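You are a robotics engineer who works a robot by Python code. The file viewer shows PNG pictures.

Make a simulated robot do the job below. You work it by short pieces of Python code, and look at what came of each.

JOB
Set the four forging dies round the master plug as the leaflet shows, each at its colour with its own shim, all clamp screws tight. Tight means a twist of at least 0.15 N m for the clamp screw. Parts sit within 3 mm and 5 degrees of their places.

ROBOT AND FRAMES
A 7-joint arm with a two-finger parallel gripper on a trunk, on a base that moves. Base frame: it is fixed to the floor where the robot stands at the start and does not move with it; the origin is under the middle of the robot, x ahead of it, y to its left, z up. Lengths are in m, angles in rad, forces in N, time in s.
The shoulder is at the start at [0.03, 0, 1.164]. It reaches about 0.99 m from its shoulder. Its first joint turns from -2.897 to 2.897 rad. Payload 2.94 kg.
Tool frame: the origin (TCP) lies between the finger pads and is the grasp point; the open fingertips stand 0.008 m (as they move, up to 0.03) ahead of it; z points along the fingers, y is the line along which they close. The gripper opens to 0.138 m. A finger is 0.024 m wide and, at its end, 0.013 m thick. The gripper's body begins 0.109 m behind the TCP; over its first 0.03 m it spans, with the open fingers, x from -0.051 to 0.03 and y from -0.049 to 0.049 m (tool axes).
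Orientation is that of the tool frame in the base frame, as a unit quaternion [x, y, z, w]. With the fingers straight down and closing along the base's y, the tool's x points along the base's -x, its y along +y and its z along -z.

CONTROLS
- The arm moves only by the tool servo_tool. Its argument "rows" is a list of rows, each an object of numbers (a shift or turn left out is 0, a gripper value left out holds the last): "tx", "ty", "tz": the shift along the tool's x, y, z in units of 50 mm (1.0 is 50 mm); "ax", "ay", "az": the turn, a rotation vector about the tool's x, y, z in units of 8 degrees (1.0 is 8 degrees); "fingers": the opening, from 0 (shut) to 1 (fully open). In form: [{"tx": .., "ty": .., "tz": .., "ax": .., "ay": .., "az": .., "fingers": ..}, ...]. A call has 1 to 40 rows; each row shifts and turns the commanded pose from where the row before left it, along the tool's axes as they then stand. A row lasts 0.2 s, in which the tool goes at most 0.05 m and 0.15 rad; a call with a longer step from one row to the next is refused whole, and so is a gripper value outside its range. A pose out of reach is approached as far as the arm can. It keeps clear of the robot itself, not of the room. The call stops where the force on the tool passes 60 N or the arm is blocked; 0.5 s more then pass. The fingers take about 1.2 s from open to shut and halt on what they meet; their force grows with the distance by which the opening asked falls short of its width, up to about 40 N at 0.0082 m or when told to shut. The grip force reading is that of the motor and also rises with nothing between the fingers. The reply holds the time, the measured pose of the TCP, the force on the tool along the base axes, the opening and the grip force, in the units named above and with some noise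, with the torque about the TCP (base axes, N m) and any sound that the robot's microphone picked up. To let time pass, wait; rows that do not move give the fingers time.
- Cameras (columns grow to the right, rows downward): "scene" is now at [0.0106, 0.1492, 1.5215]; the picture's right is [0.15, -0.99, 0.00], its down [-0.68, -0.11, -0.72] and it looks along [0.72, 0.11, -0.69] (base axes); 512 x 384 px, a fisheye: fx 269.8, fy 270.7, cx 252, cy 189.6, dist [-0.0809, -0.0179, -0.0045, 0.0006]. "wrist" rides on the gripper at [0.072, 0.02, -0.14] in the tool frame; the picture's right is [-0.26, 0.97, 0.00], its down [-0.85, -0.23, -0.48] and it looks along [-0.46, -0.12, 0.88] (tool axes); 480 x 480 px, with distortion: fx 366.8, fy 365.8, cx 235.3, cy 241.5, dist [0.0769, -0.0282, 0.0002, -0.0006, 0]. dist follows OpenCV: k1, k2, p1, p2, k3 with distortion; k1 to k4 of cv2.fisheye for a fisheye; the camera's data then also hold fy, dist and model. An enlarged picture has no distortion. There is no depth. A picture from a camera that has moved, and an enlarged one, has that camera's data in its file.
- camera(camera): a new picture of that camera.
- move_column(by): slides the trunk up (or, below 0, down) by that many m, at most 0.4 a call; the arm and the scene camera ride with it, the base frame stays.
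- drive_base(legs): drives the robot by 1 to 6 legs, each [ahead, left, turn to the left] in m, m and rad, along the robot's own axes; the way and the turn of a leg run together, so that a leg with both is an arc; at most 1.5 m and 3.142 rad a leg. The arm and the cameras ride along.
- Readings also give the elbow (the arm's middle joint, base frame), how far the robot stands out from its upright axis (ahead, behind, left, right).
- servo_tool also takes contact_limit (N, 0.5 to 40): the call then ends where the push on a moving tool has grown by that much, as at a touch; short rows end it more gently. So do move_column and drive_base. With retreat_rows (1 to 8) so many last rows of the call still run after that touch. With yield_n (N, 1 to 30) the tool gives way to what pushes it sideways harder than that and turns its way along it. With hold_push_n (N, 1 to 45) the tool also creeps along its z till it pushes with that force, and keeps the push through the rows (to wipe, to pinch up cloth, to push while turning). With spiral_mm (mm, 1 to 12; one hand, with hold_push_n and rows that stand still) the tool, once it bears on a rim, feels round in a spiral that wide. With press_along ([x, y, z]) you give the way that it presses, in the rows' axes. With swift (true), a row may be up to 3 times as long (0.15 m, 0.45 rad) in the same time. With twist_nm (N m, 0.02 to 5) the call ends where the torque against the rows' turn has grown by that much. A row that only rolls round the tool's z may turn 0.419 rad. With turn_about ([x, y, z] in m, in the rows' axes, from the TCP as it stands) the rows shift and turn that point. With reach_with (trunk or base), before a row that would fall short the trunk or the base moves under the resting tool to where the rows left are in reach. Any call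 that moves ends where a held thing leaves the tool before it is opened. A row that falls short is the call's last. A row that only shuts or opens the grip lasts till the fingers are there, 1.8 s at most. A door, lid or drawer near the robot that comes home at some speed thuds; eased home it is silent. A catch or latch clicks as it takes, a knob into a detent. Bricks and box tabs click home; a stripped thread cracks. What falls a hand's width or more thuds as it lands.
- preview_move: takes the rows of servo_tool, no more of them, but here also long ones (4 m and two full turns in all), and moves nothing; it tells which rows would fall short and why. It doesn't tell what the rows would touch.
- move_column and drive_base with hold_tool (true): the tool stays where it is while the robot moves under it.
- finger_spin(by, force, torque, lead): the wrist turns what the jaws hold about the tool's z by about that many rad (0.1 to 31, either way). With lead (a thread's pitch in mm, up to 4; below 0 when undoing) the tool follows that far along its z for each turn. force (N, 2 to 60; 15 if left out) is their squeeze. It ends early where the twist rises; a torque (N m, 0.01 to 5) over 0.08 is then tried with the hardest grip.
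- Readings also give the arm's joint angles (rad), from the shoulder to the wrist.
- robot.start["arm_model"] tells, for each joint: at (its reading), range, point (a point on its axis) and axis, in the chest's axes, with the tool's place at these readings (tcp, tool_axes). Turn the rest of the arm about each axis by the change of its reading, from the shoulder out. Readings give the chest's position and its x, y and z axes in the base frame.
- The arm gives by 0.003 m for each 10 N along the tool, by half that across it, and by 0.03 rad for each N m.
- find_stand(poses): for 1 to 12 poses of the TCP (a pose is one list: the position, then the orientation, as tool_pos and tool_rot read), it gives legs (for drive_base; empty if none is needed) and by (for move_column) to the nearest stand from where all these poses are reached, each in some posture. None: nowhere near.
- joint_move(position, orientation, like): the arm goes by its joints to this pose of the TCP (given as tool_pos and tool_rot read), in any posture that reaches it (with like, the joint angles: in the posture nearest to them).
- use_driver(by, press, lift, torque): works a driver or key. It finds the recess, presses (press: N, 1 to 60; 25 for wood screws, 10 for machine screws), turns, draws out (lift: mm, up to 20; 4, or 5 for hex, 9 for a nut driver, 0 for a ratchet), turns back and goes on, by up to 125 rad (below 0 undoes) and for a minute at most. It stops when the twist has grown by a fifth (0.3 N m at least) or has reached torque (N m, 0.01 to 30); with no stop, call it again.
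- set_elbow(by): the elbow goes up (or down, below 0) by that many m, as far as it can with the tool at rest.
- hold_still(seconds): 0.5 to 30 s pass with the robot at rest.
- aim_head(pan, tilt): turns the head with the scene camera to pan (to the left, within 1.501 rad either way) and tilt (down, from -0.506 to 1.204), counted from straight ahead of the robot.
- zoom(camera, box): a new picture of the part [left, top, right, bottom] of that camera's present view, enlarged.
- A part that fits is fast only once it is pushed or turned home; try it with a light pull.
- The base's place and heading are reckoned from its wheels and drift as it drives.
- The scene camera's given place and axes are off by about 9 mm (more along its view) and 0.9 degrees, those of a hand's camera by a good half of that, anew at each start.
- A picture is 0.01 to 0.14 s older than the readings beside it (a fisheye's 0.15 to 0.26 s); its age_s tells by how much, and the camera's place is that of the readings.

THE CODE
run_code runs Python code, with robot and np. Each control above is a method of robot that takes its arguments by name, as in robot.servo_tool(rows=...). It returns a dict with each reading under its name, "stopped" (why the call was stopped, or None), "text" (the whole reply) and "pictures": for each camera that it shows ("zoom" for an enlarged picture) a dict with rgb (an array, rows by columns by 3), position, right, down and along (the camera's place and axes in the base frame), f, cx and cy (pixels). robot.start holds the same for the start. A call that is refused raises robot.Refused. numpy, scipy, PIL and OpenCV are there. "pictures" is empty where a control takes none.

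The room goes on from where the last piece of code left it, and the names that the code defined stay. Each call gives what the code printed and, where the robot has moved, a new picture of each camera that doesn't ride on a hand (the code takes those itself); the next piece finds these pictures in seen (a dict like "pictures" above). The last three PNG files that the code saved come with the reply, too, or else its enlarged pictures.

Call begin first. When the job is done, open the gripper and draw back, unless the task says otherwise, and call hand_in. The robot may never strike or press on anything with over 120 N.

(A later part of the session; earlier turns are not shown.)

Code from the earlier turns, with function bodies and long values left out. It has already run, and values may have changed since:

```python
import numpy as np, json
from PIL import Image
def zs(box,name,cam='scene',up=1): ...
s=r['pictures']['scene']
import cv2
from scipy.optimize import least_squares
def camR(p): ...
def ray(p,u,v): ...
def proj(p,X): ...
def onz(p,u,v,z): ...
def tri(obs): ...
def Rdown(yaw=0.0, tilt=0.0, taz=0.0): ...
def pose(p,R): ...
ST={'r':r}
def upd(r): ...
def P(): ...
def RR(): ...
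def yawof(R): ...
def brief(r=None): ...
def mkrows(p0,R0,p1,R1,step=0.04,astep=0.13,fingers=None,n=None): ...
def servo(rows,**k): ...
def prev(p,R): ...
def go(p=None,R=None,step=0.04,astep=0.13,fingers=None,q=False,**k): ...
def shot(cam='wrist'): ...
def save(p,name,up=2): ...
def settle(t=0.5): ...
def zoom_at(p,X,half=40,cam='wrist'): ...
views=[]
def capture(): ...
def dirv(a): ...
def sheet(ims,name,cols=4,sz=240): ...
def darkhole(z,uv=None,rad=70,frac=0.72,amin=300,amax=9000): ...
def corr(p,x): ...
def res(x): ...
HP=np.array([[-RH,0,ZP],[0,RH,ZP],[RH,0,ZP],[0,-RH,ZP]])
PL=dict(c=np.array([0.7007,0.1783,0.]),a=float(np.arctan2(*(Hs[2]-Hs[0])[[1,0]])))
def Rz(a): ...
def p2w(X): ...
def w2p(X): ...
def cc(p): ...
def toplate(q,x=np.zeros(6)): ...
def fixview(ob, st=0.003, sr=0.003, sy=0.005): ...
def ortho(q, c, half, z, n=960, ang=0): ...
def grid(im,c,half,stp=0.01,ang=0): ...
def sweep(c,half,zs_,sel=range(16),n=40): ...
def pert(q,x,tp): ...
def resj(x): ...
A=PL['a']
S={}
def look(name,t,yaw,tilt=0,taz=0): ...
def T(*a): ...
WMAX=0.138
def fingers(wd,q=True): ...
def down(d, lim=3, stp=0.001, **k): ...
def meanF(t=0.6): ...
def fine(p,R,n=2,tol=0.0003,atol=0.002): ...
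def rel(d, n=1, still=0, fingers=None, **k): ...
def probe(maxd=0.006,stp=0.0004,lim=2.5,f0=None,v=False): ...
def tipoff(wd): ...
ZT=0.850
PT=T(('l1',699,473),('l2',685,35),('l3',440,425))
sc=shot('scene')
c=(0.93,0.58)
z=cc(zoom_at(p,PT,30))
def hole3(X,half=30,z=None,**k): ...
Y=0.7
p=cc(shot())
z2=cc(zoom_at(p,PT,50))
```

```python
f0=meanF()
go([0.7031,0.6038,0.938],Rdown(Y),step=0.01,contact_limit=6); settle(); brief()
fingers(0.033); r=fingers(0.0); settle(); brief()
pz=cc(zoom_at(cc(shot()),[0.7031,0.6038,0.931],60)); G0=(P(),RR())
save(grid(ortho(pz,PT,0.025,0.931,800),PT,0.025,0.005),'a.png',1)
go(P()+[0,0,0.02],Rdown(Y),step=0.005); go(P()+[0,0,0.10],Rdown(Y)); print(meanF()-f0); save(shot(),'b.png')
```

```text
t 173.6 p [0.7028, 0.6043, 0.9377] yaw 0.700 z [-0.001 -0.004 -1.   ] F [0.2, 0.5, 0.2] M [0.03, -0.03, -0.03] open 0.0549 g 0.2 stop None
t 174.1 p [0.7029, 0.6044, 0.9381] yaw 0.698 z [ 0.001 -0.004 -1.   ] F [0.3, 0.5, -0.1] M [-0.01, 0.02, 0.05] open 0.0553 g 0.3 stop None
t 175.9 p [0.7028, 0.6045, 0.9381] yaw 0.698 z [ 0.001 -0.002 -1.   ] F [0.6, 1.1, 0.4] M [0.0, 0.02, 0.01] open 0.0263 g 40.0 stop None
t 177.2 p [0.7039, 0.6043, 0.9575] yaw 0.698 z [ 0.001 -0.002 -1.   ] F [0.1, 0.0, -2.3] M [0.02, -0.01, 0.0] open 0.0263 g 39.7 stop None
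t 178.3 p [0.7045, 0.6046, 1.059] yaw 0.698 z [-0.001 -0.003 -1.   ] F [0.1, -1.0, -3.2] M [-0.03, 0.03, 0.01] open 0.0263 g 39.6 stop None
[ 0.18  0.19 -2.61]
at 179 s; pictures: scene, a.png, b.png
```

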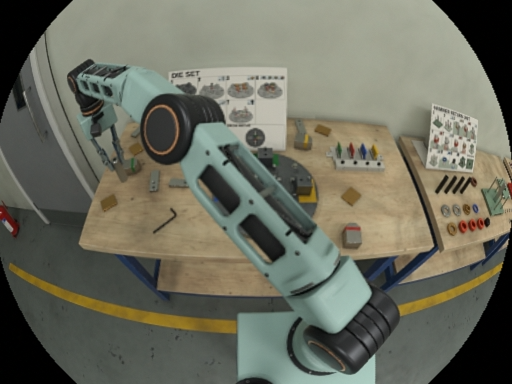

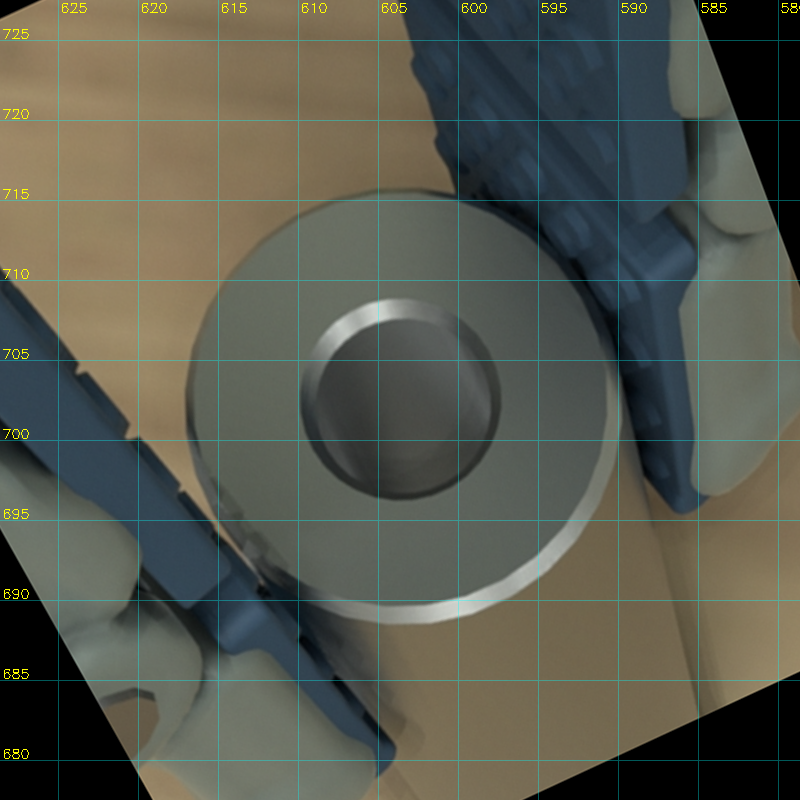

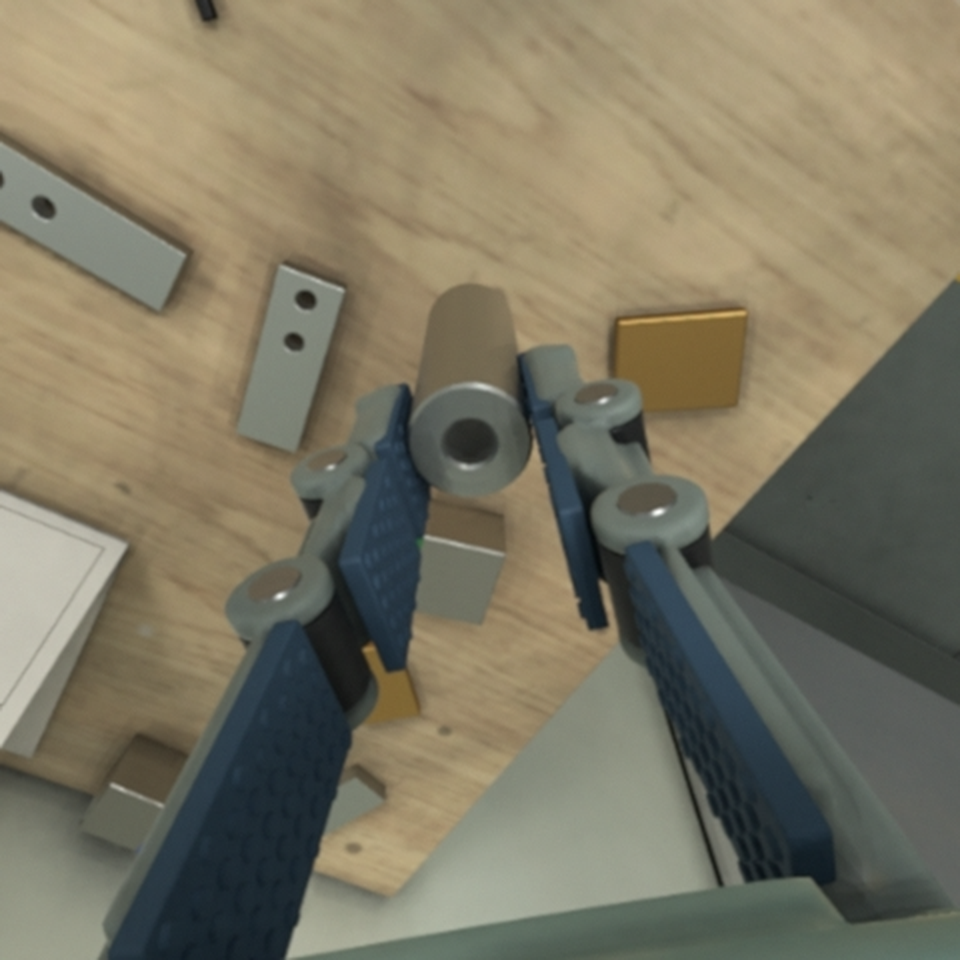

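```python
def incam(q,X): return (np.array(X,float)-q['position'])@camR(q)
def fromcam(q,Xc): return np.array(Xc)@camR(q).T+q['position']
FEAT={j:(HP[j],0.0085) for j in range(4)}
def fix(use=None,show=None,st=0.002,v=True):
    p=shot(); q=toplate(cc(p)); ob=[]; ims=[]; used=[]
    for j,(X,dia) in FEAT.items():
        if use is not None and j not in use: continue
        u,vv=proj(q,X)[0]
        if not(12<u<468 and 12<vv<440) or incam(q,X)[2]<0: continue
        z=zoom_at(q,X,40); zq=toplate(cc(z)); uv=proj(zq,X)[0]
        ring=proj(zq,[X+dia/2*dirv(a) for a in np.linspace(0,2*np.pi,24,endpoint=False)]).astype(np.float32)
        ee=cv2.fitEllipse(ring); a0=np.pi/4*ee[1][0]*ee[1][1]
        e=darkhole(z,uv,rad=max(70,ee[1][1]*0.9),amin=a0*0.6,amax=a0*1.5); im=z['rgb'].copy()
        if e and abs(e[1][0]/ee[1][0]-1)<0.12 and abs(e[1][1]/ee[1][1]-1)<0.12:
            off=np.array(ee[0])-uv
            ob.append((z,e[0][0]-off[0],e[0][1]-off[1],X)); cv2.ellipse(im,e,(0,255,0),1); used.append(j)
        ims.append(im)
    if show: sheet(ims,show,4,300)
    if len(ob)==0: print('no holes'); return q,np.zeros(6),[]
    x,e=fixview(ob,st=st,sr=0.002,sy=0.004)
    if v: print('fix',used,(x*1000).round(1),'res',round(e,2))
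    return toplate(cc(p),x),x,used
plugb=incam(pz,[0.7026,0.6036,0.850]); plugt=incam(pz,[0.7026,0.6036,0.931])
Y=A+0.9
t=p2w([0,0,1.06]); go(t,Rdown(Y)); go(p2w([0,0,0.998]),Rdown(Y)); settle()
q,x,u=fix(show='a.png'); print(fromcam(q,plugb),fromcam(q,plugt)); save(q,'b.png')
```

```text
t 181.6 p [0.7033, 0.179, 1.0572] yaw 0.795 z [ 0.  0. -1.] F [0.9, -0.3, -3.4] M [-0.01, 0.0, 0.03] open 0.0263 g 40.0 stop None
t 182.5 p [0.7008, 0.1778, 0.9974] yaw 0.795 z [-0.001 -0.003 -1.   ] F [-0.6, 0.4, -2.7] M [-0.01, -0.06, 0.01] open 0.0263 g 40.0 stop None
fix [3] [-1.4 -0.4 -0.2 -0.1  0.3 -0.4] res 0.0
[-0.0019 -0.0025  0.9092] [-0.0017 -0.0023  0.9902]
at 183 s; pictures: scene, a.png, b.png
```

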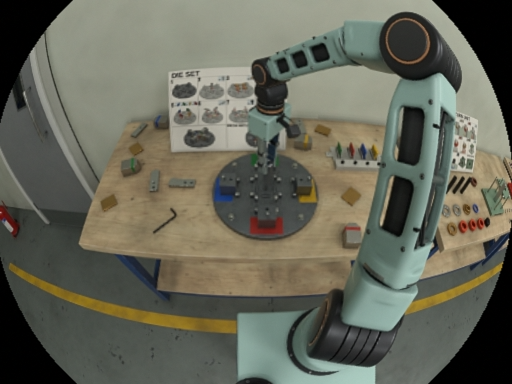

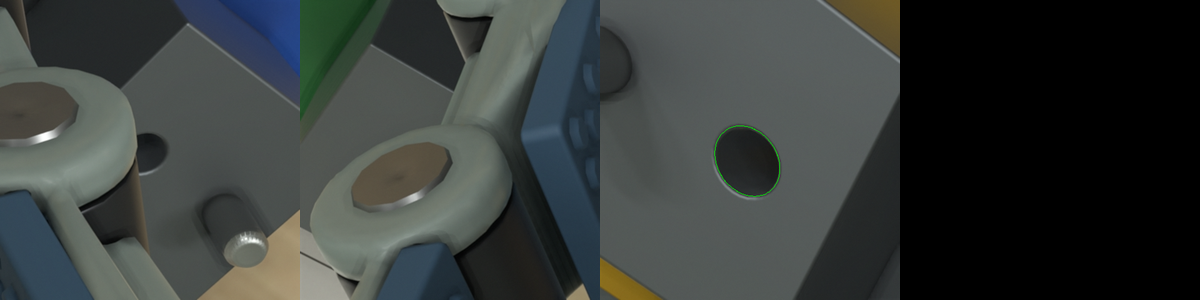

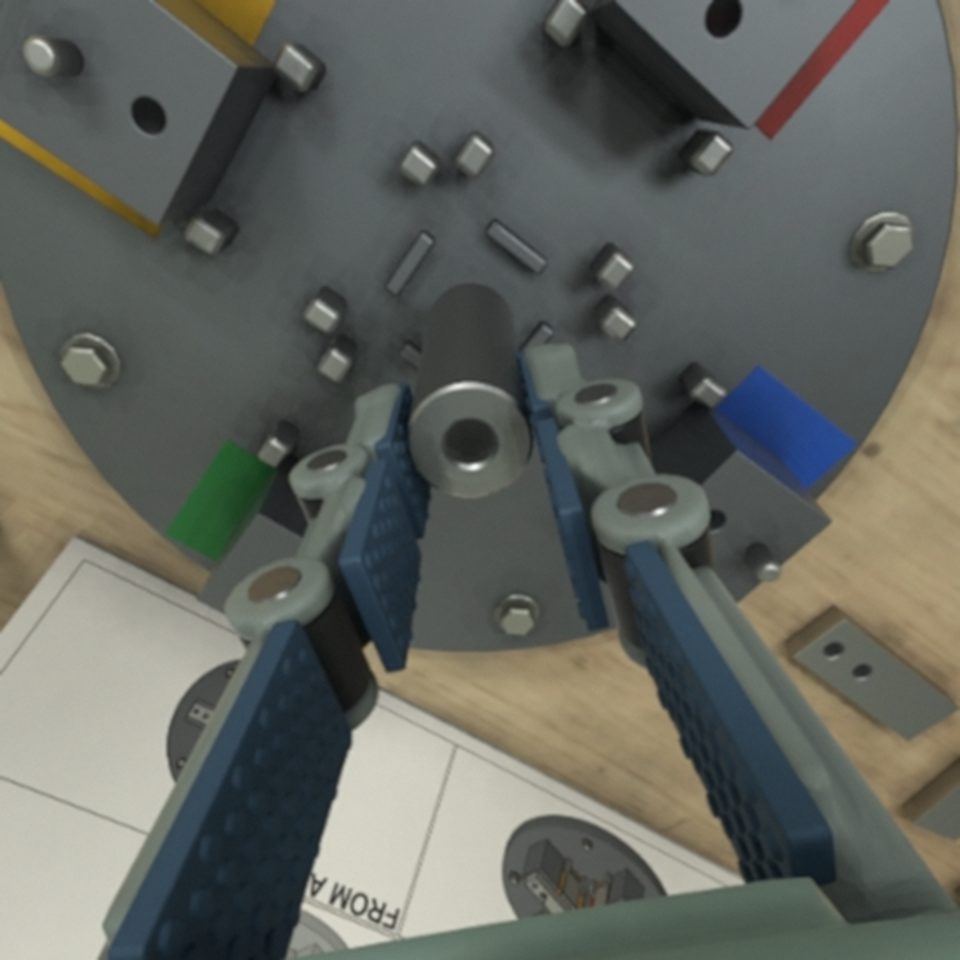

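```python
def relp(d,**k): return rel(Rz(PL['a'])@np.array(d,float),**k)
for i in range(3):
    b=fromcam(q,plugb)
    if i>0 and np.hypot(*b[:2])<0.0005: break
    relp([-b[0],-b[1],-0.005 if i==0 else 0]); settle(); q,x,u=fix(); print(fromcam(q,plugb)); brief()
f0=meanF(); b=fromcam(q,plugb)
r=rel([0,0,-(b[2]-0.869)],n=24,contact_limit=5); brief(); print(meanF()-f0)
q,x,u=fix(); print(fromcam(q,plugb)); save(q,'b.png')
```

```text
fix [3] [ 0.2 -1.1  0.4 -0.3 -0.1 -0.2] res 0.0
[-0.0008  0.001   0.9077]
t 184.1 p [0.7023, 0.1806, 0.9928] yaw 0.795 z [-0.    -0.004 -1.   ] F [0.9, 0.0, -4.6] M [0.01, -0.01, 0.0] open 0.0263 g 40.1 stop None
fix [1, 3] [ 1.3 -1.3  0.2 -0.3 -0.3 -0.7] res 0.0
[ 0.0002 -0.0006  0.9061]
t 185.1 p [0.7027, 0.1792, 0.9933] yaw 0.795 z [-0.001 -0.003 -1.   ] F [-0.5, 0.5, -3.3] M [0.03, -0.04, 0.01] open 0.0263 g 39.9 stop None
fix [1, 3] [ 1.3 -1.3  0.1 -0.3 -0.3 -0.7] res 0.0
[ 0.0002 -0.0005  0.9061]
t 185.8 p [0.7027, 0.1792, 0.9933] yaw 0.795 z [-0.001 -0.003 -1.   ] F [-0.1, 0.5, -3.2] M [-0.02, -0.02, -0.01] open 0.0263 g 39.8 stop None
t 188.9 p [0.702, 0.1784, 0.9822] yaw 0.795 z [-0.    -0.004 -1.   ] F [-0.6, -0.3, -3.1] M [-0.01, -0.02, -0.01] open 0.0263 g 40.0 stop stopped in row 10: the force on the tool changed by as much as was asked; the commanded pose now lies on the row's line, as far along as the tool got
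[-0.07 -0.08  0.5 ]
fix [1, 3] [-0.1 -0.8  0.6 -0.2 -0.   0.4] res 0.0
[-0.0007 -0.0004  0.8958]
at 190 s; pictures: scene, b.png
```

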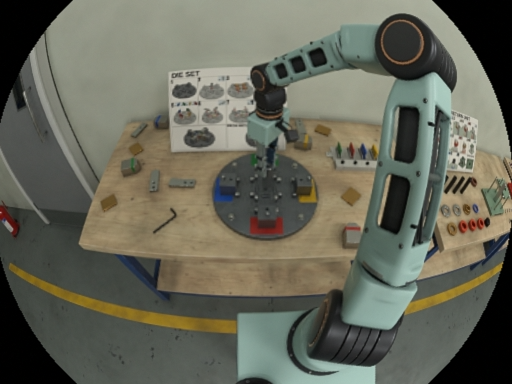

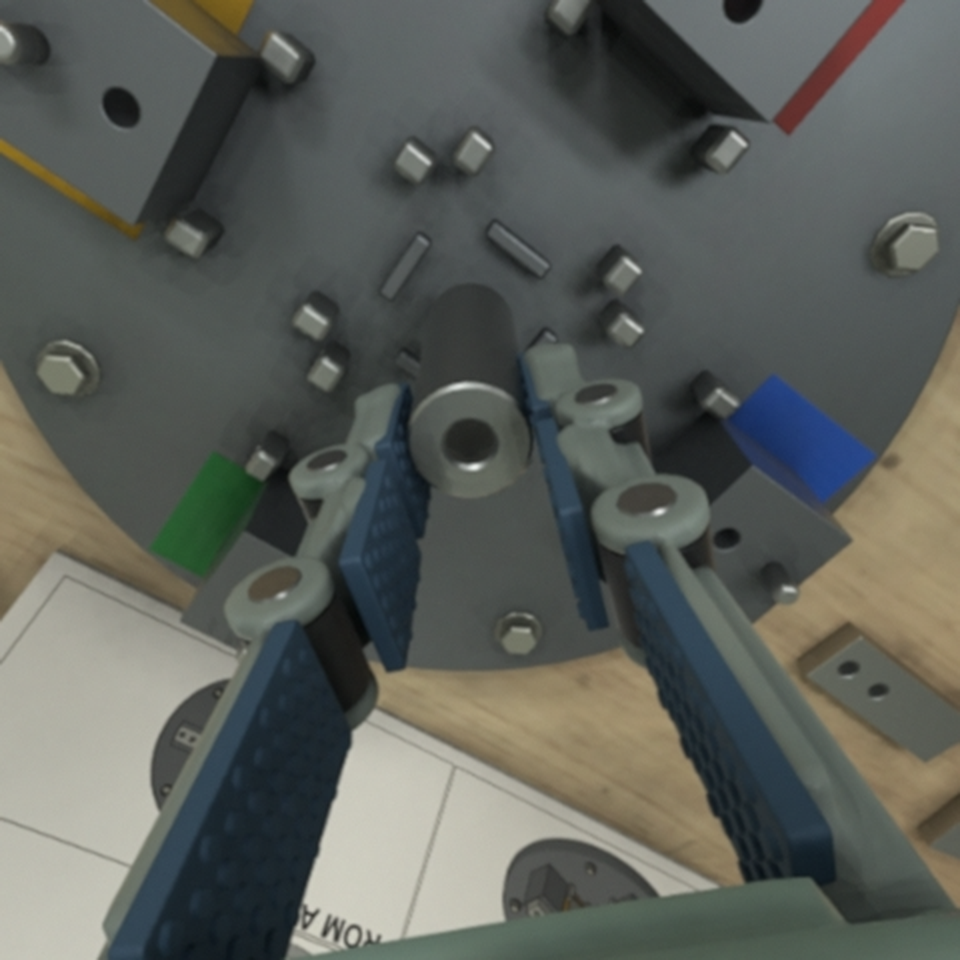

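```python
def circ(c,r,n=48): return np.array([np.array(c)+r*dirv(a) for a in np.linspace(0,2*np.pi,n+1)])
def draw(q,polys,name=None,up=2,col=(0,255,0),im=None):
    if im is None: im=cv2.resize(q['rgb'],None,fx=up,fy=up,interpolation=cv2.INTER_CUBIC)
    for pl in polys:
        uv=(proj(q,pl)+0.5)*up-0.5
        cv2.polylines(im,[np.round(uv*16).astype(np.int32)],False,col,1,cv2.LINE_AA,4)
    if name: Image.fromarray(im).save(name)
    return im
zq=toplate(cc(robot.zoom(camera='wrist',box=[170,125,300,255])['pictures']['zoom']),x)
im=draw(zq,[circ(fromcam(q,plugb),0.0136),circ(fromcam(q,plugt),0.0136),circ(fromcam(q,plugt),0.0062)])
draw(zq,[circ([0,0,0.894],0.005)],'a.png',col=(255,0,0),im=im);
```

```text
at 190 s; pictures: a.png
```

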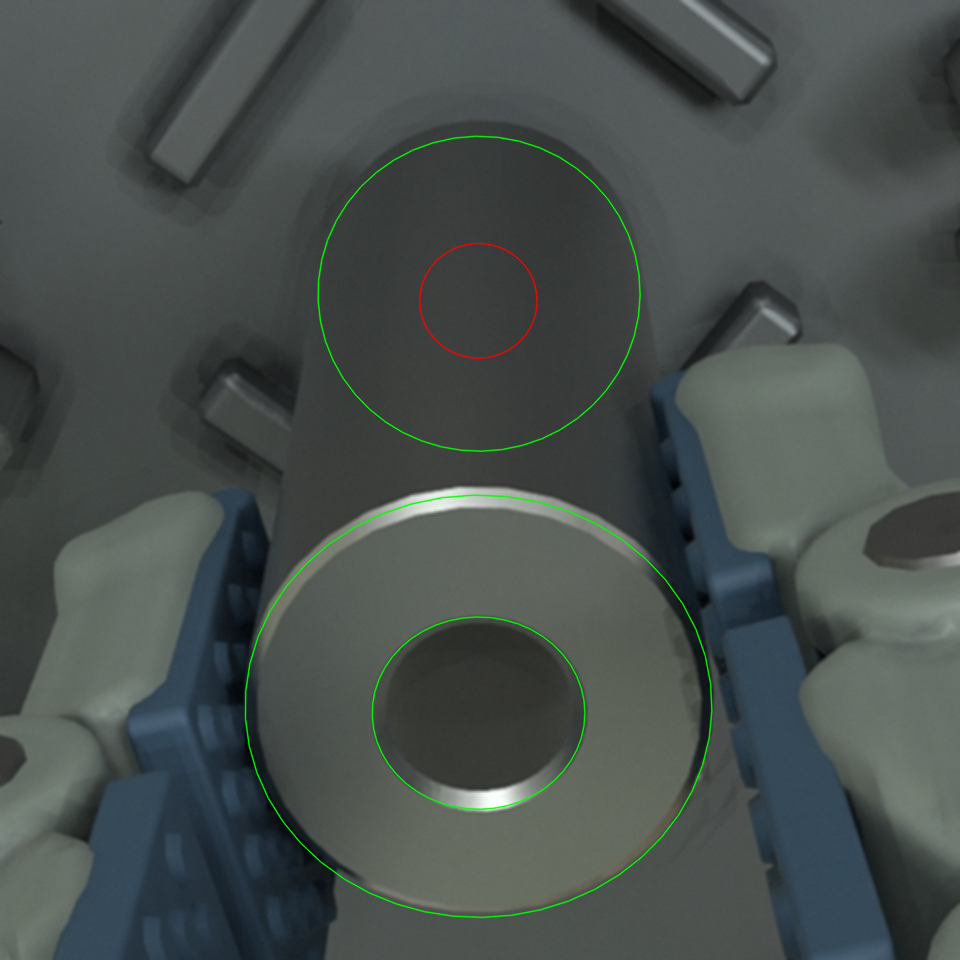

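```python
draw(pz,[circ(fromcam(pz,plugb),0.0136),circ(fromcam(pz,plugt),0.0136),circ(fromcam(pz,plugt),0.0062)],'a.png');
draw(S['l3'],[circ([0.7021,0.6037,0.85],0.0136),circ([0.7021,0.6037,0.931],0.0136)],'b.png',up=2); im=Image.open('b.png').crop((360,300,520,460)).resize((800,800),Image.LANCZOS); im.save('b.png')
```

```text
at 190 s; pictures: a.png, b.png
```

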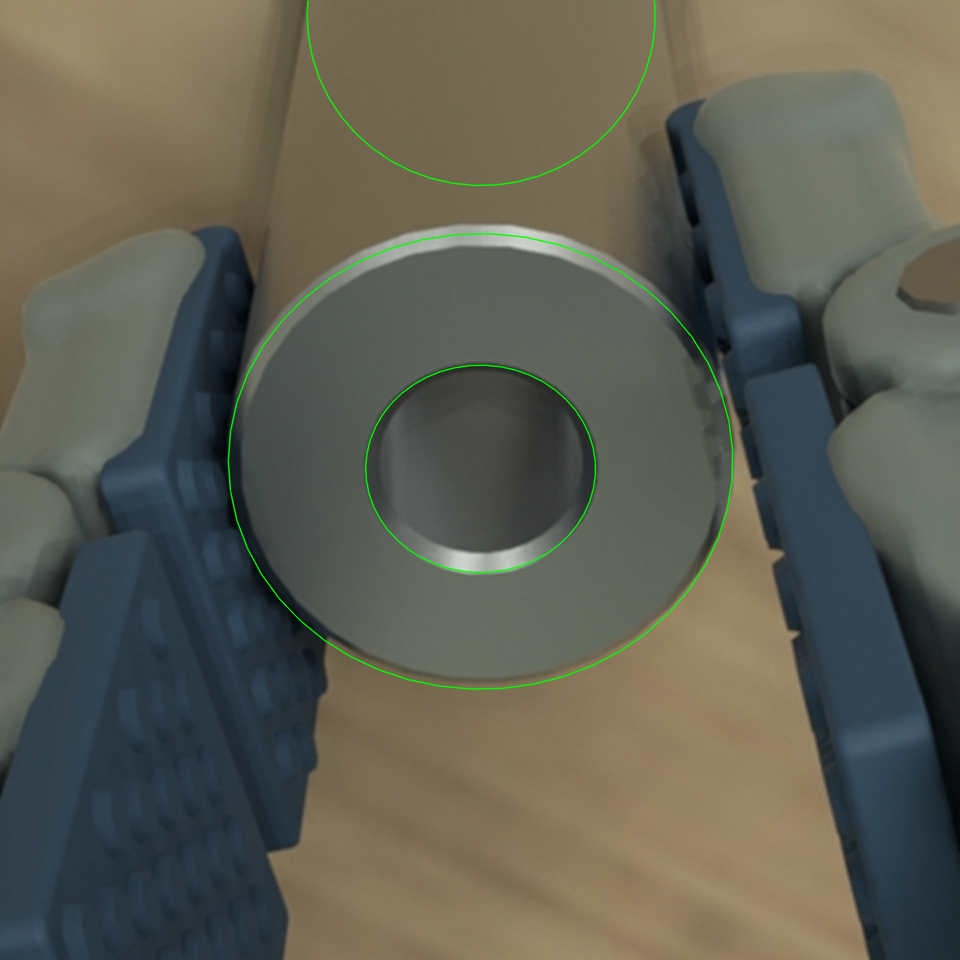

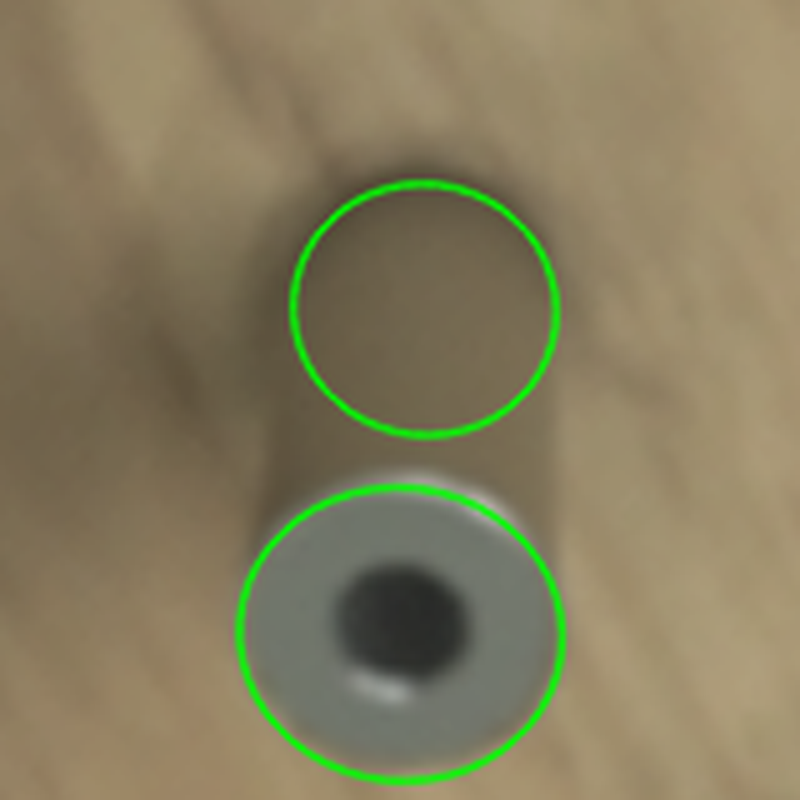

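```python
relp([0.0012,0.0009,0.0005]); settle(); q,x,u=fix(); print(fromcam(q,plugb))
r=servo([dict(tx=0.0)]*10,hold_push_n=8,spiral_mm=3); print(r['text'])
print(meanF()-f0); q,x,u=fix(); print(fromcam(q,plugb)); save(q,'b.png')
```

```text
fix [1, 3] [-1.1  0.1  1.4  0.1  0.1  1.1] res 0.0
[0.0005 0.0006 0.8957]
time_s: 208.9
tool_pos: [0.7033, 0.1782, 0.9585]
tool_rot: [-0.378, 0.926, 0.004, 0.007]
contact_force: [5.0, 5.3, 3.7]
mean force: [1.21, -0.22, 3.93]
moment: [0.25, -0.14, 0.01]
opening: 0.0261
grip_force: 39.8
joint angles: [0.33, 0.644, 0.677, 1.827, -0.511, 0.841, -0.269]
elbow: [0.4473, 0.0479, 1.436]
joints allow a turn about the tool's z of: [4.538, -3.142]
the tool went since the first touch: [-0.0011, -0.0018, 0.0]
trunk travel left (down, up): [-0.385, 0.069]
robot x, y, heading: [0.1851, 0.1299, -0.088]
stands out: [0.562, 0.283, 0.283, 0.283]
chest position: [0.1892, 0.1314, 1.1642]
chest axes: [[0.996, -0.0892, -0.0001], [0.0892, 0.996, -0.0001], [0.0002, 0.0001, 1.0]]
head pan, tilt: [0.0, 0.901]
[4.21 4.77 7.74]
fix [1, 3] [-0.8 -0.5  1.4  0.   0.1 -0.4] res 0.0
[0.0011 0.0008 0.8709]
at 210 s; pictures: scene, b.png
```

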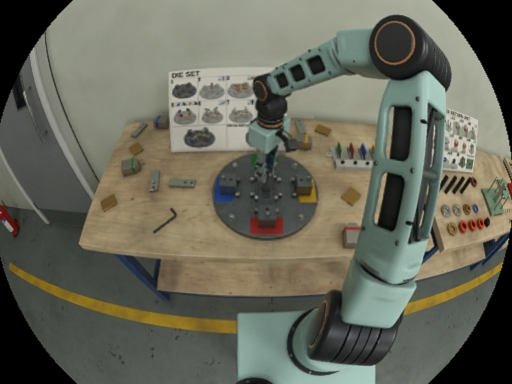

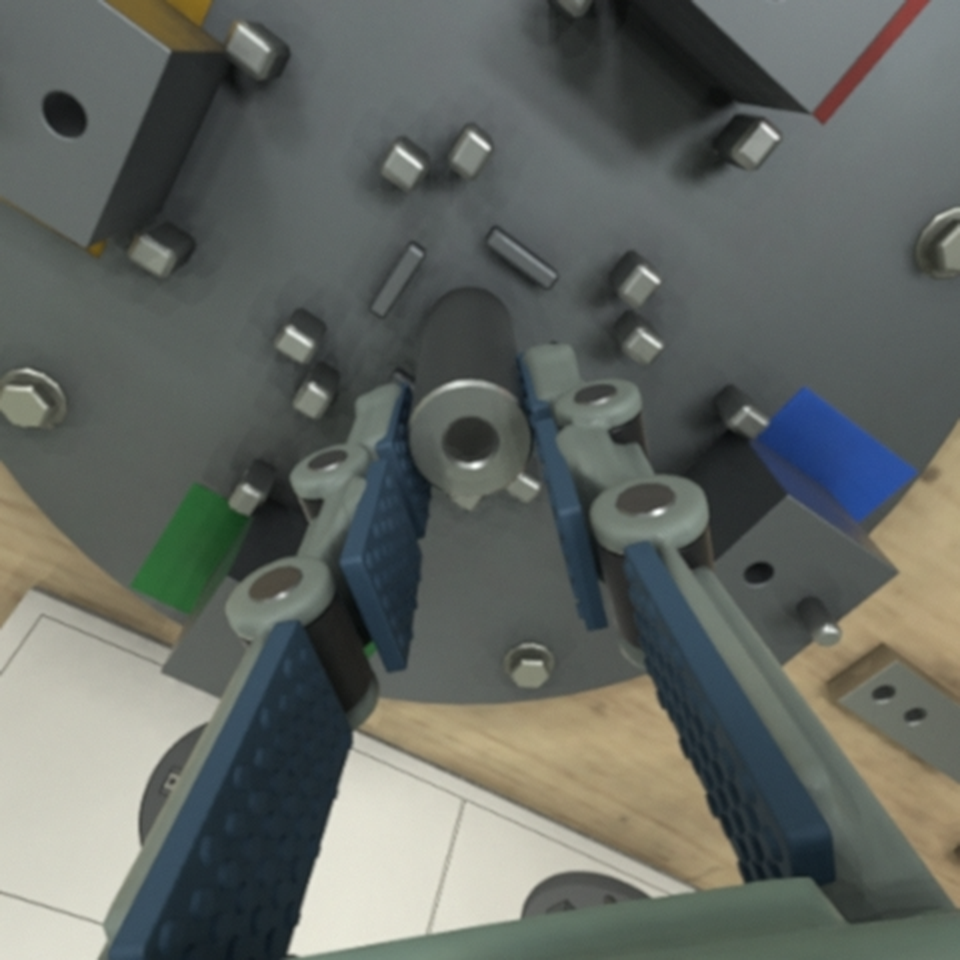

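```python
rel([0.001,0.0012,0.0015]); print(meanF()-f0)
fingers(0.05); go(P()+[0,0,0.05],Rdown(Y),step=0.02); go(p2w([-0.04,0,1.08]),Rdown(A),fingers=1.0); settle()
q,x,u=fix(); zq=toplate(cc(zoom_at(q,[0,0,0.91],50)),x)
draw(zq,[circ([0,0,0.871],0.0136),circ([0,0,0.952],0.0136)],'a.png');
# sharp pictures of the red pocket for measuring
zq=toplate(cc(zoom_at(q,[0.06,0,0.885],55)),x)
save(grid(ortho(zq,(0.06,0),0.045,0.8895,900),(0.06,0),0.045,0.005),'b.png',1)
zq=toplate(cc(zoom_at(q,[-0.06,0,0.885],75)),x)
save(grid(ortho(zq,(-0.06,0),0.045,0.8895,900),(-0.06,0),0.045,0.005),'c.png',1)
```

```text
[2.91 2.87 3.46]
t 212.8 p [0.7001, 0.1784, 1.0036] yaw 0.799 z [-0.01  -0.007 -1.   ] F [0.7, 0.1, 0.0] M [0.01, 0.02, -0.02] open 0.0499 g 0.1 stop None
t 214.6 p [0.6597, 0.1816, 1.0815] yaw -0.108 z [ 0.004 -0.004 -1.   ] F [-0.8, -0.7, 0.1] M [-0.02, 0.03, -0.01] open 0.1382 g 0.0 stop None
fix [0, 1, 2, 3] [-0.8  0.4 -0.7 -0.6  0.5  0.6] res 0.02
at 215 s; pictures: scene, a.png, b.png, c.png
```

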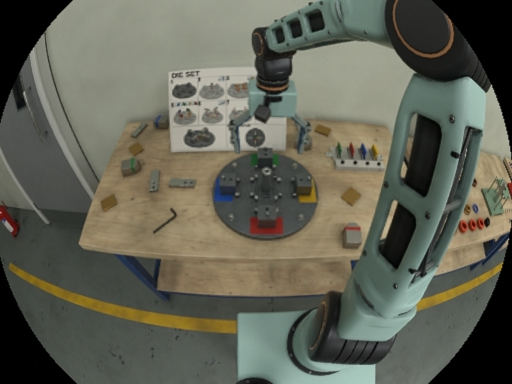

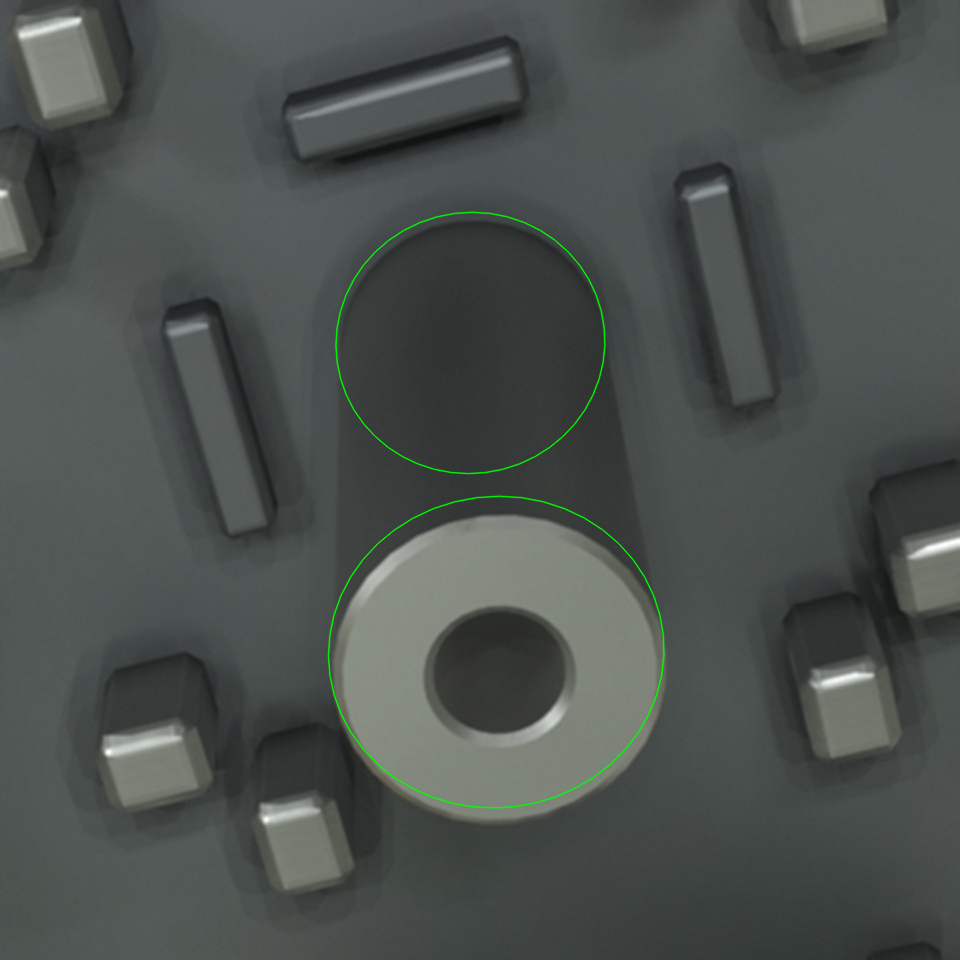

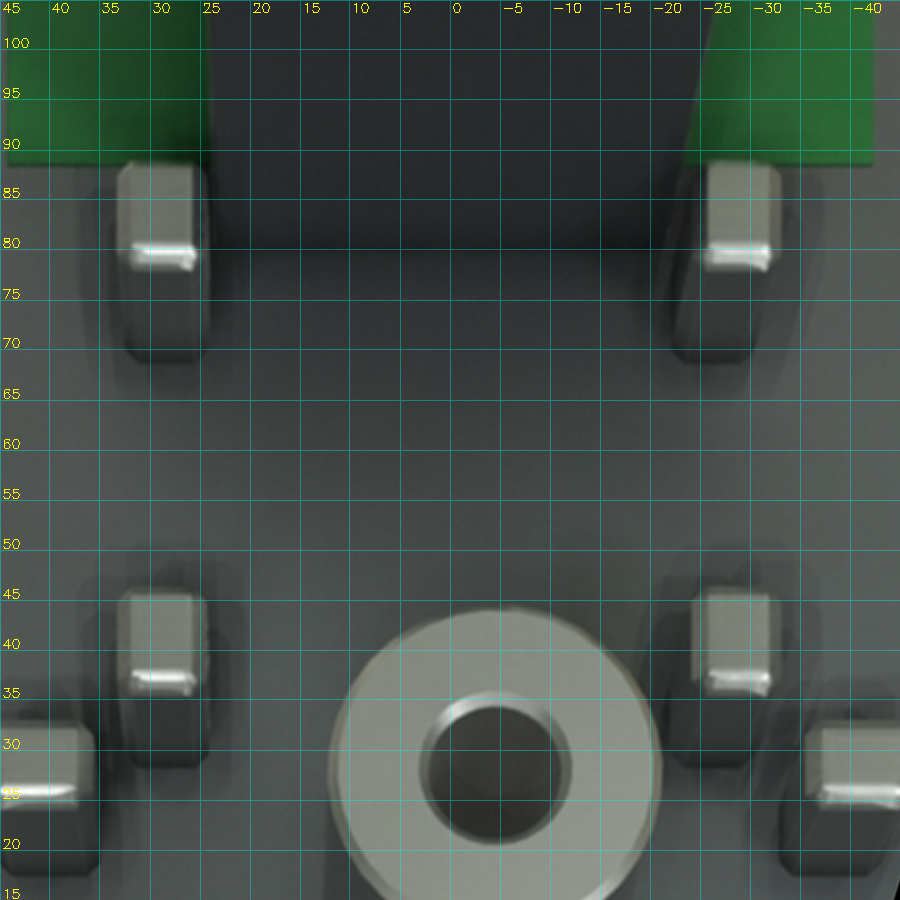

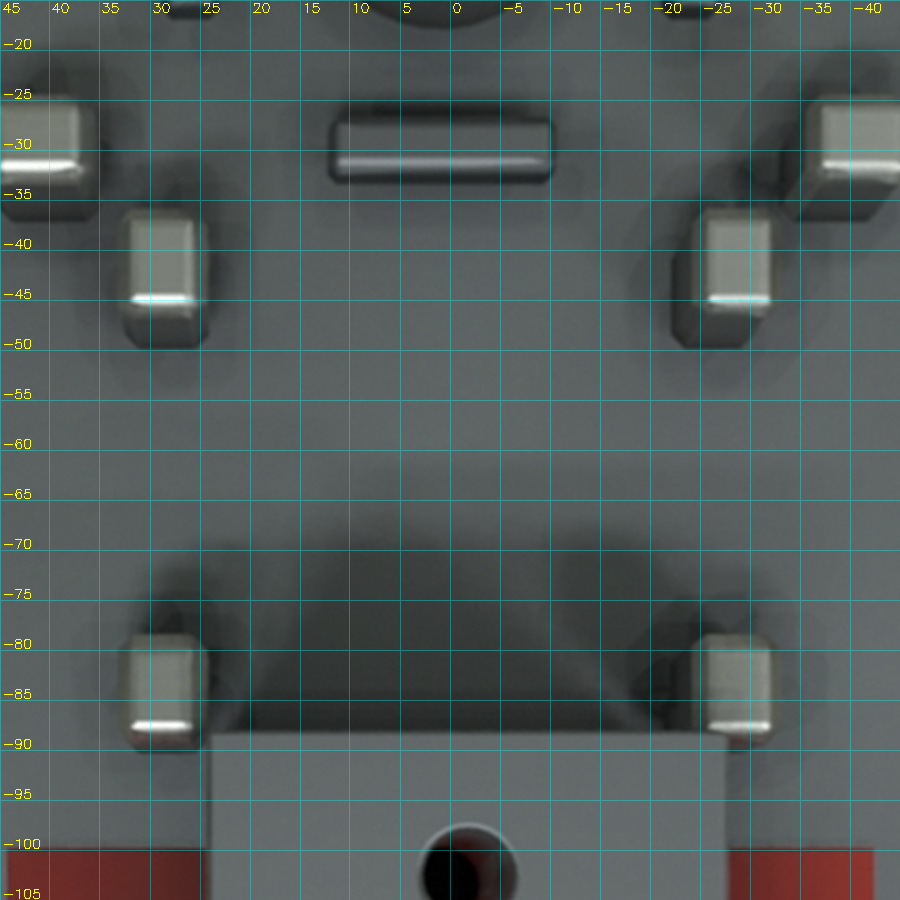

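```python
def plugviews(q,x):
    return toplate(cc(zoom_at(q,[0,0,0.915],55)),x)
PV=[plugviews(q,x)]; QV=[q]
for yw in (1.57,-1.57):
    if yw<0: go(p2w([0,0,1.09]),Rdown(A),q=True)
    go(p2w(-0.04*dirv(yw)+[0,0,1.08]),Rdown(A+yw),q=True); settle(); q,x,u=fix(); PV.append(plugviews(q,x)); QV.append(q)
sheet([ortho(z,(0,0),0.02,0.953,480) for z in PV],'a.png',3,480)
S_=Image.new('RGB',(1440,480))
for i,z in enumerate(PV): S_.paste(Image.fromarray(grid(ortho(z,(0,0),0.02,0.953,480),(0,0),0.02,0.005)),(480*i,0))
S_.save('a.png')
qs=[toplate(cc(v['p']),v['x']) for v in views]
zs_=np.arange(0.865,0.88,0.0005)
for c in [(-0.1535,0.0457),(-0.1535,-0.0457),(-0.0457,0.1535),(-0.0457,-0.1535),(-0.0457,0.0993),(-0.0457,-0.0993)]:
    sel=[i for i in range(16) if 10<proj(qs[i],[*c,0.871])[0][1]<430 and 10<proj(qs[i],[*c,0.871])[0][0]<400]
    print(c,len(sel),sweep(c,0.005,zs_,sel))
zs_=np.arange(0.88,0.90,0.0005)
for c in [(-0.041,0.029),(0.041,-0.029),(0.029,0.041),(0,0)]: print(c,sweep(c,0.005,zs_))
S_=Image.new('RGB',(1440,480))
for i,z in enumerate(PV): S_.paste(Image.fromarray(grid(ortho(z,(0,0),0.032,0.872,480),(0,0),0.032,0.005)),(480*i,0))
S_.save('b.png')
```

```text
fix [0, 1, 2, 3] [-1.  -0.   0.4  0.7 -1.1  0.3] res 0.02
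fix [0, 1, 2, 3] [ 0.5 -0.5  0.5 -0.7  0.4 -1.3] res 0.04
(-0.1535, 0.0457) 8 (0.8695, np.float64(0.86))
(-0.1535, -0.0457) 8 (0.869, np.float64(0.73))
(-0.0457, 0.1535) 10 (0.871, np.float64(0.45))
(-0.0457, -0.1535) 14 (0.87, np.float64(0.61))
(-0.0457, 0.0993) 16 (0.88, np.float64(0.71))
(-0.0457, -0.0993) 16 (0.872, np.float64(0.67))
(-0.041, 0.029) (0.888, np.float64(0.88))
(0.041, -0.029) (0.888, np.float64(0.89))
(0.029, 0.041) (0.888, np.float64(0.9))
(0, 0) (0.895, np.float64(0.89))
at 225 s; pictures: scene, a.png, b.png
```

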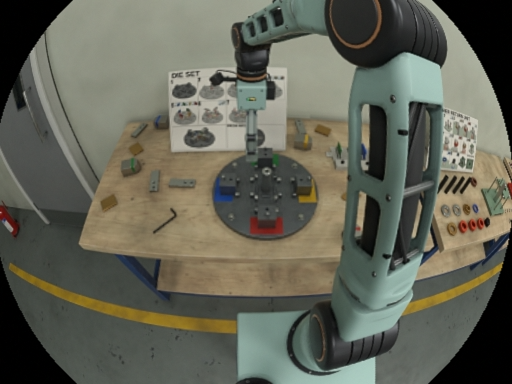

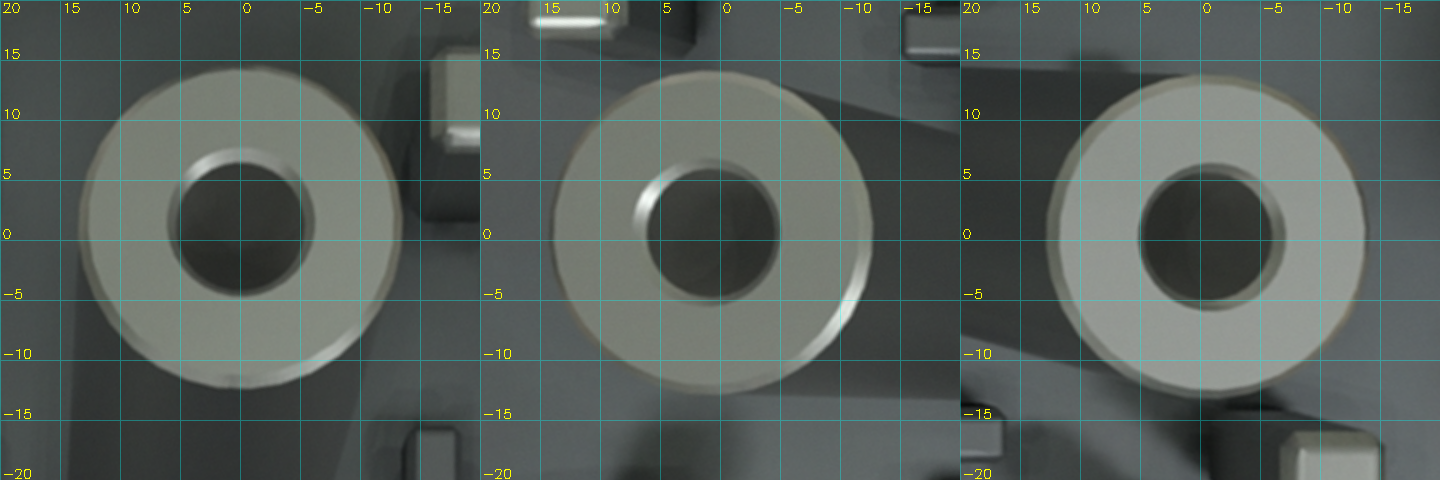

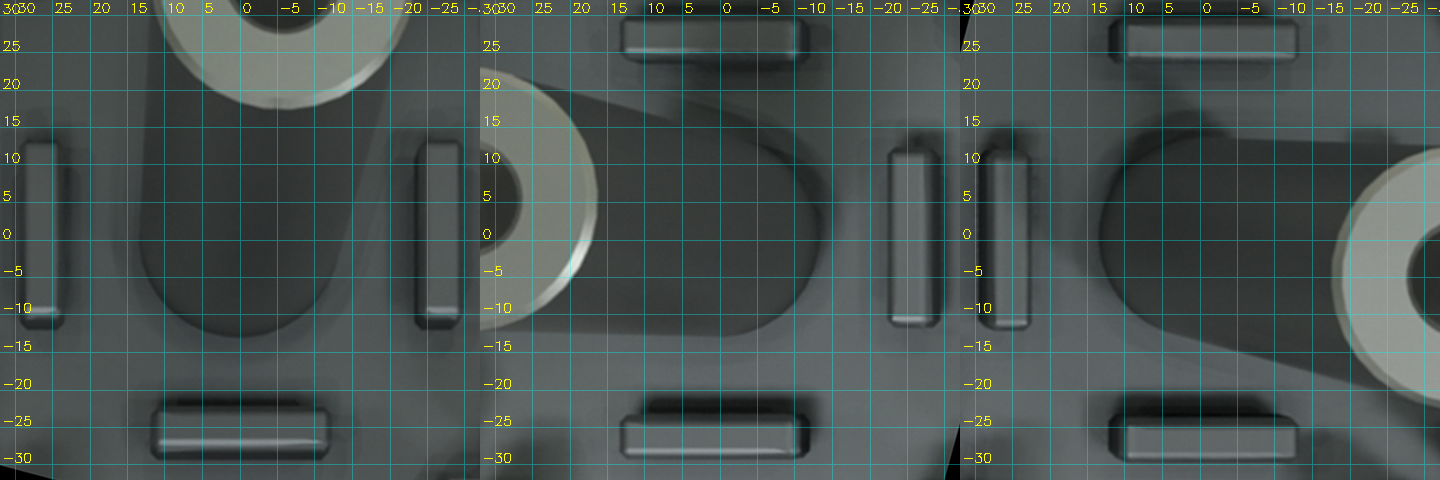

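```python
from scipy.spatial import ConvexHull
ZB=0.871
def boxv(L,W,H): return np.array([[sx*L/2,sy*W/2,z] for sx in(-1,1) for sy in(-1,1) for z in(0,H)])
def place(V,x,y,z,a): return np.array(V)@Rz(a).T+[x,y,z]
def hull(q,V):
    uv=proj(q,V); h=ConvexHull(uv).vertices; return [(h[i],h[(i+1)%len(h)]) for i in range(len(h))]
def fitedges(q,model,x0,sig=None,edges=None,wins=(25,10,5,4),prior=None,mask=None,spacing=5,blur=1.2,thr=1.0):
    img=q['rgb'].astype(np.float32)
    if sig: img=sig(img)
    img=cv2.GaussianBlur(img,(0,0),blur); 
    if img.ndim==2: img=img[...,None]
    x=np.array(x0,float); x0=x.copy()
    for w in wins:
        V=model(x); E=edges if edges is not None else hull(q,V); uv=proj(q,V); I=[];J=[];TT=[]
        for i,j in E:
            n=int(np.linalg.norm(uv[i]-uv[j])/spacing)
            if n<5: continue
            n=min(n,120)
            for t in np.linspace(0.07,0.93,n): I.append(i);J.append(j);TT.append(t)
        I=np.array(I);J=np.array(J);TT=np.array(TT)[:,None]
        pts=lambda V: V[I]*(1-TT)+V[J]*TT
        u=proj(q,pts(V)); d=proj(q,pts(V)+1e-3*(V[J]-V[I]))-u; d/=np.linalg.norm(d,axis=1,keepdims=True); N=np.stack([d[:,1],-d[:,0]],1)
        ss=np.arange(-w-1,w+1.01,0.25); G=(u[:,None]+ss[None,:,None]*N[:,None]).astype(np.float32)
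        pr=cv2.remap(img,G[...,0],G[...,1],cv2.INTER_LINEAR,borderMode=cv2.BORDER_REPLICATE).reshape(len(u),len(ss),-1)
        g=np.linalg.norm(pr[:,8:]-pr[:,:-8],axis=2)/2; s2=ss[4:-4]
        k=np.argmax(g*(1-0.4*(s2/w)**2),1); st=g[np.arange(len(u)),k]; off=s2[k]
        ok=(st>thr)&(np.abs(off)<w-0.3)&(u[:,0]>3)&(u[:,1]>3)&(u[:,0]<img.shape[1]-4)&(u[:,1]<img.shape[0]-4)
        if mask is not None: ok&=mask(pts(V))
        tg=u+off[:,None]*N
        def f(y):
            r=((proj(q,pts(model(y)))-tg)*N).sum(1)[ok]
            return r if prior is None else np.r_[r,(y-x0)/np.array(prior)]
        s=least_squares(f,x,loss='cauchy' if w<=12 else 'soft_l1',f_scale=max(0.7,w/8),x_scale=0.001); x=s.x
    r=s.fun[:ok.sum()]
    return x,dict(n=int(ok.sum()),inl=round(float((np.abs(r)<1.5).mean()),2),pts=tg[ok])
def showfit(q,V,info,name,edges=None,up=2):
    E=edges if edges is not None else hull(q,V)
    im=draw(q,[np.linspace(V[i],V[j],8) for i,j in E],up=up)
    for p_ in info['pts']: cv2.circle(im,tuple(np.round((p_+0.5)*up-0.5).astype(int)),1,(255,0,255),-1)
    if name: Image.fromarray(im).save(name)
    return im
def zoomV(q,V,m=12,x=None):
    uv=proj(q,V); c=(uv.min(0)+uv.max(0))/2; h=max(40,min(239,(uv.max(0)-uv.min(0)).max()/2+m)); c=np.clip(c,h,480-h)
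    z=cc(robot.zoom(camera='wrist',box=[float(c[0]-h),float(c[1]-h),float(c[0]+h),float(c[1]+h)])['pictures']['zoom'])
    return z if x is None else toplate(z,x)
def brass(im): return 255*(im[...,0]-im[...,2])/(im[...,0]+im[...,2]+20)
pa=np.arctan2(0.6956-0.6615,-0.1109+0.0640); print(pa)
Y=pa
go([0.66,-0.10,1.06],Rdown(Y),fingers=0.075/WMAX); go([0.66,-0.101,0.96],Rdown(Y)); settle()
q=cc(shot()); PADV=boxv(0.0585,0.048,0.006)
z=zoomV(q,place(PADV,0.66,-0.101,ZT,pa),20)
mod=lambda x: place(boxv(x[3],x[4],0.006),x[0],x[1],ZT,x[2])
xx,inf=fitedges(z,mod,[0.66,-0.101,pa,0.0585,0.048],sig=brass); print(xx,inf['n'],inf['inl']); showfit(z,mod(xx),inf,'a.png'); save(q,'b.png')
```

```text
2.5129231580954503
t 229.0 p [0.6618, -0.0995, 1.0583] yaw 2.511 z [ 0.006  0.004 -1.   ] F [-0.6, 0.0, -0.5] M [-0.04, 0.0, -0.02] open 0.0751 g 0.0 stop None
t 230.1 p [0.6631, -0.1013, 0.9577] yaw 2.511 z [ 0.003  0.001 -1.   ] F [0.4, -0.7, 0.0] M [-0.01, -0.01, 0.03] open 0.0751 g 0.0 stop None
[ 0.6587 -0.1012  2.2138  0.0598  0.0482] 211 1.0
at 231 s; pictures: scene, a.png, b.png
```

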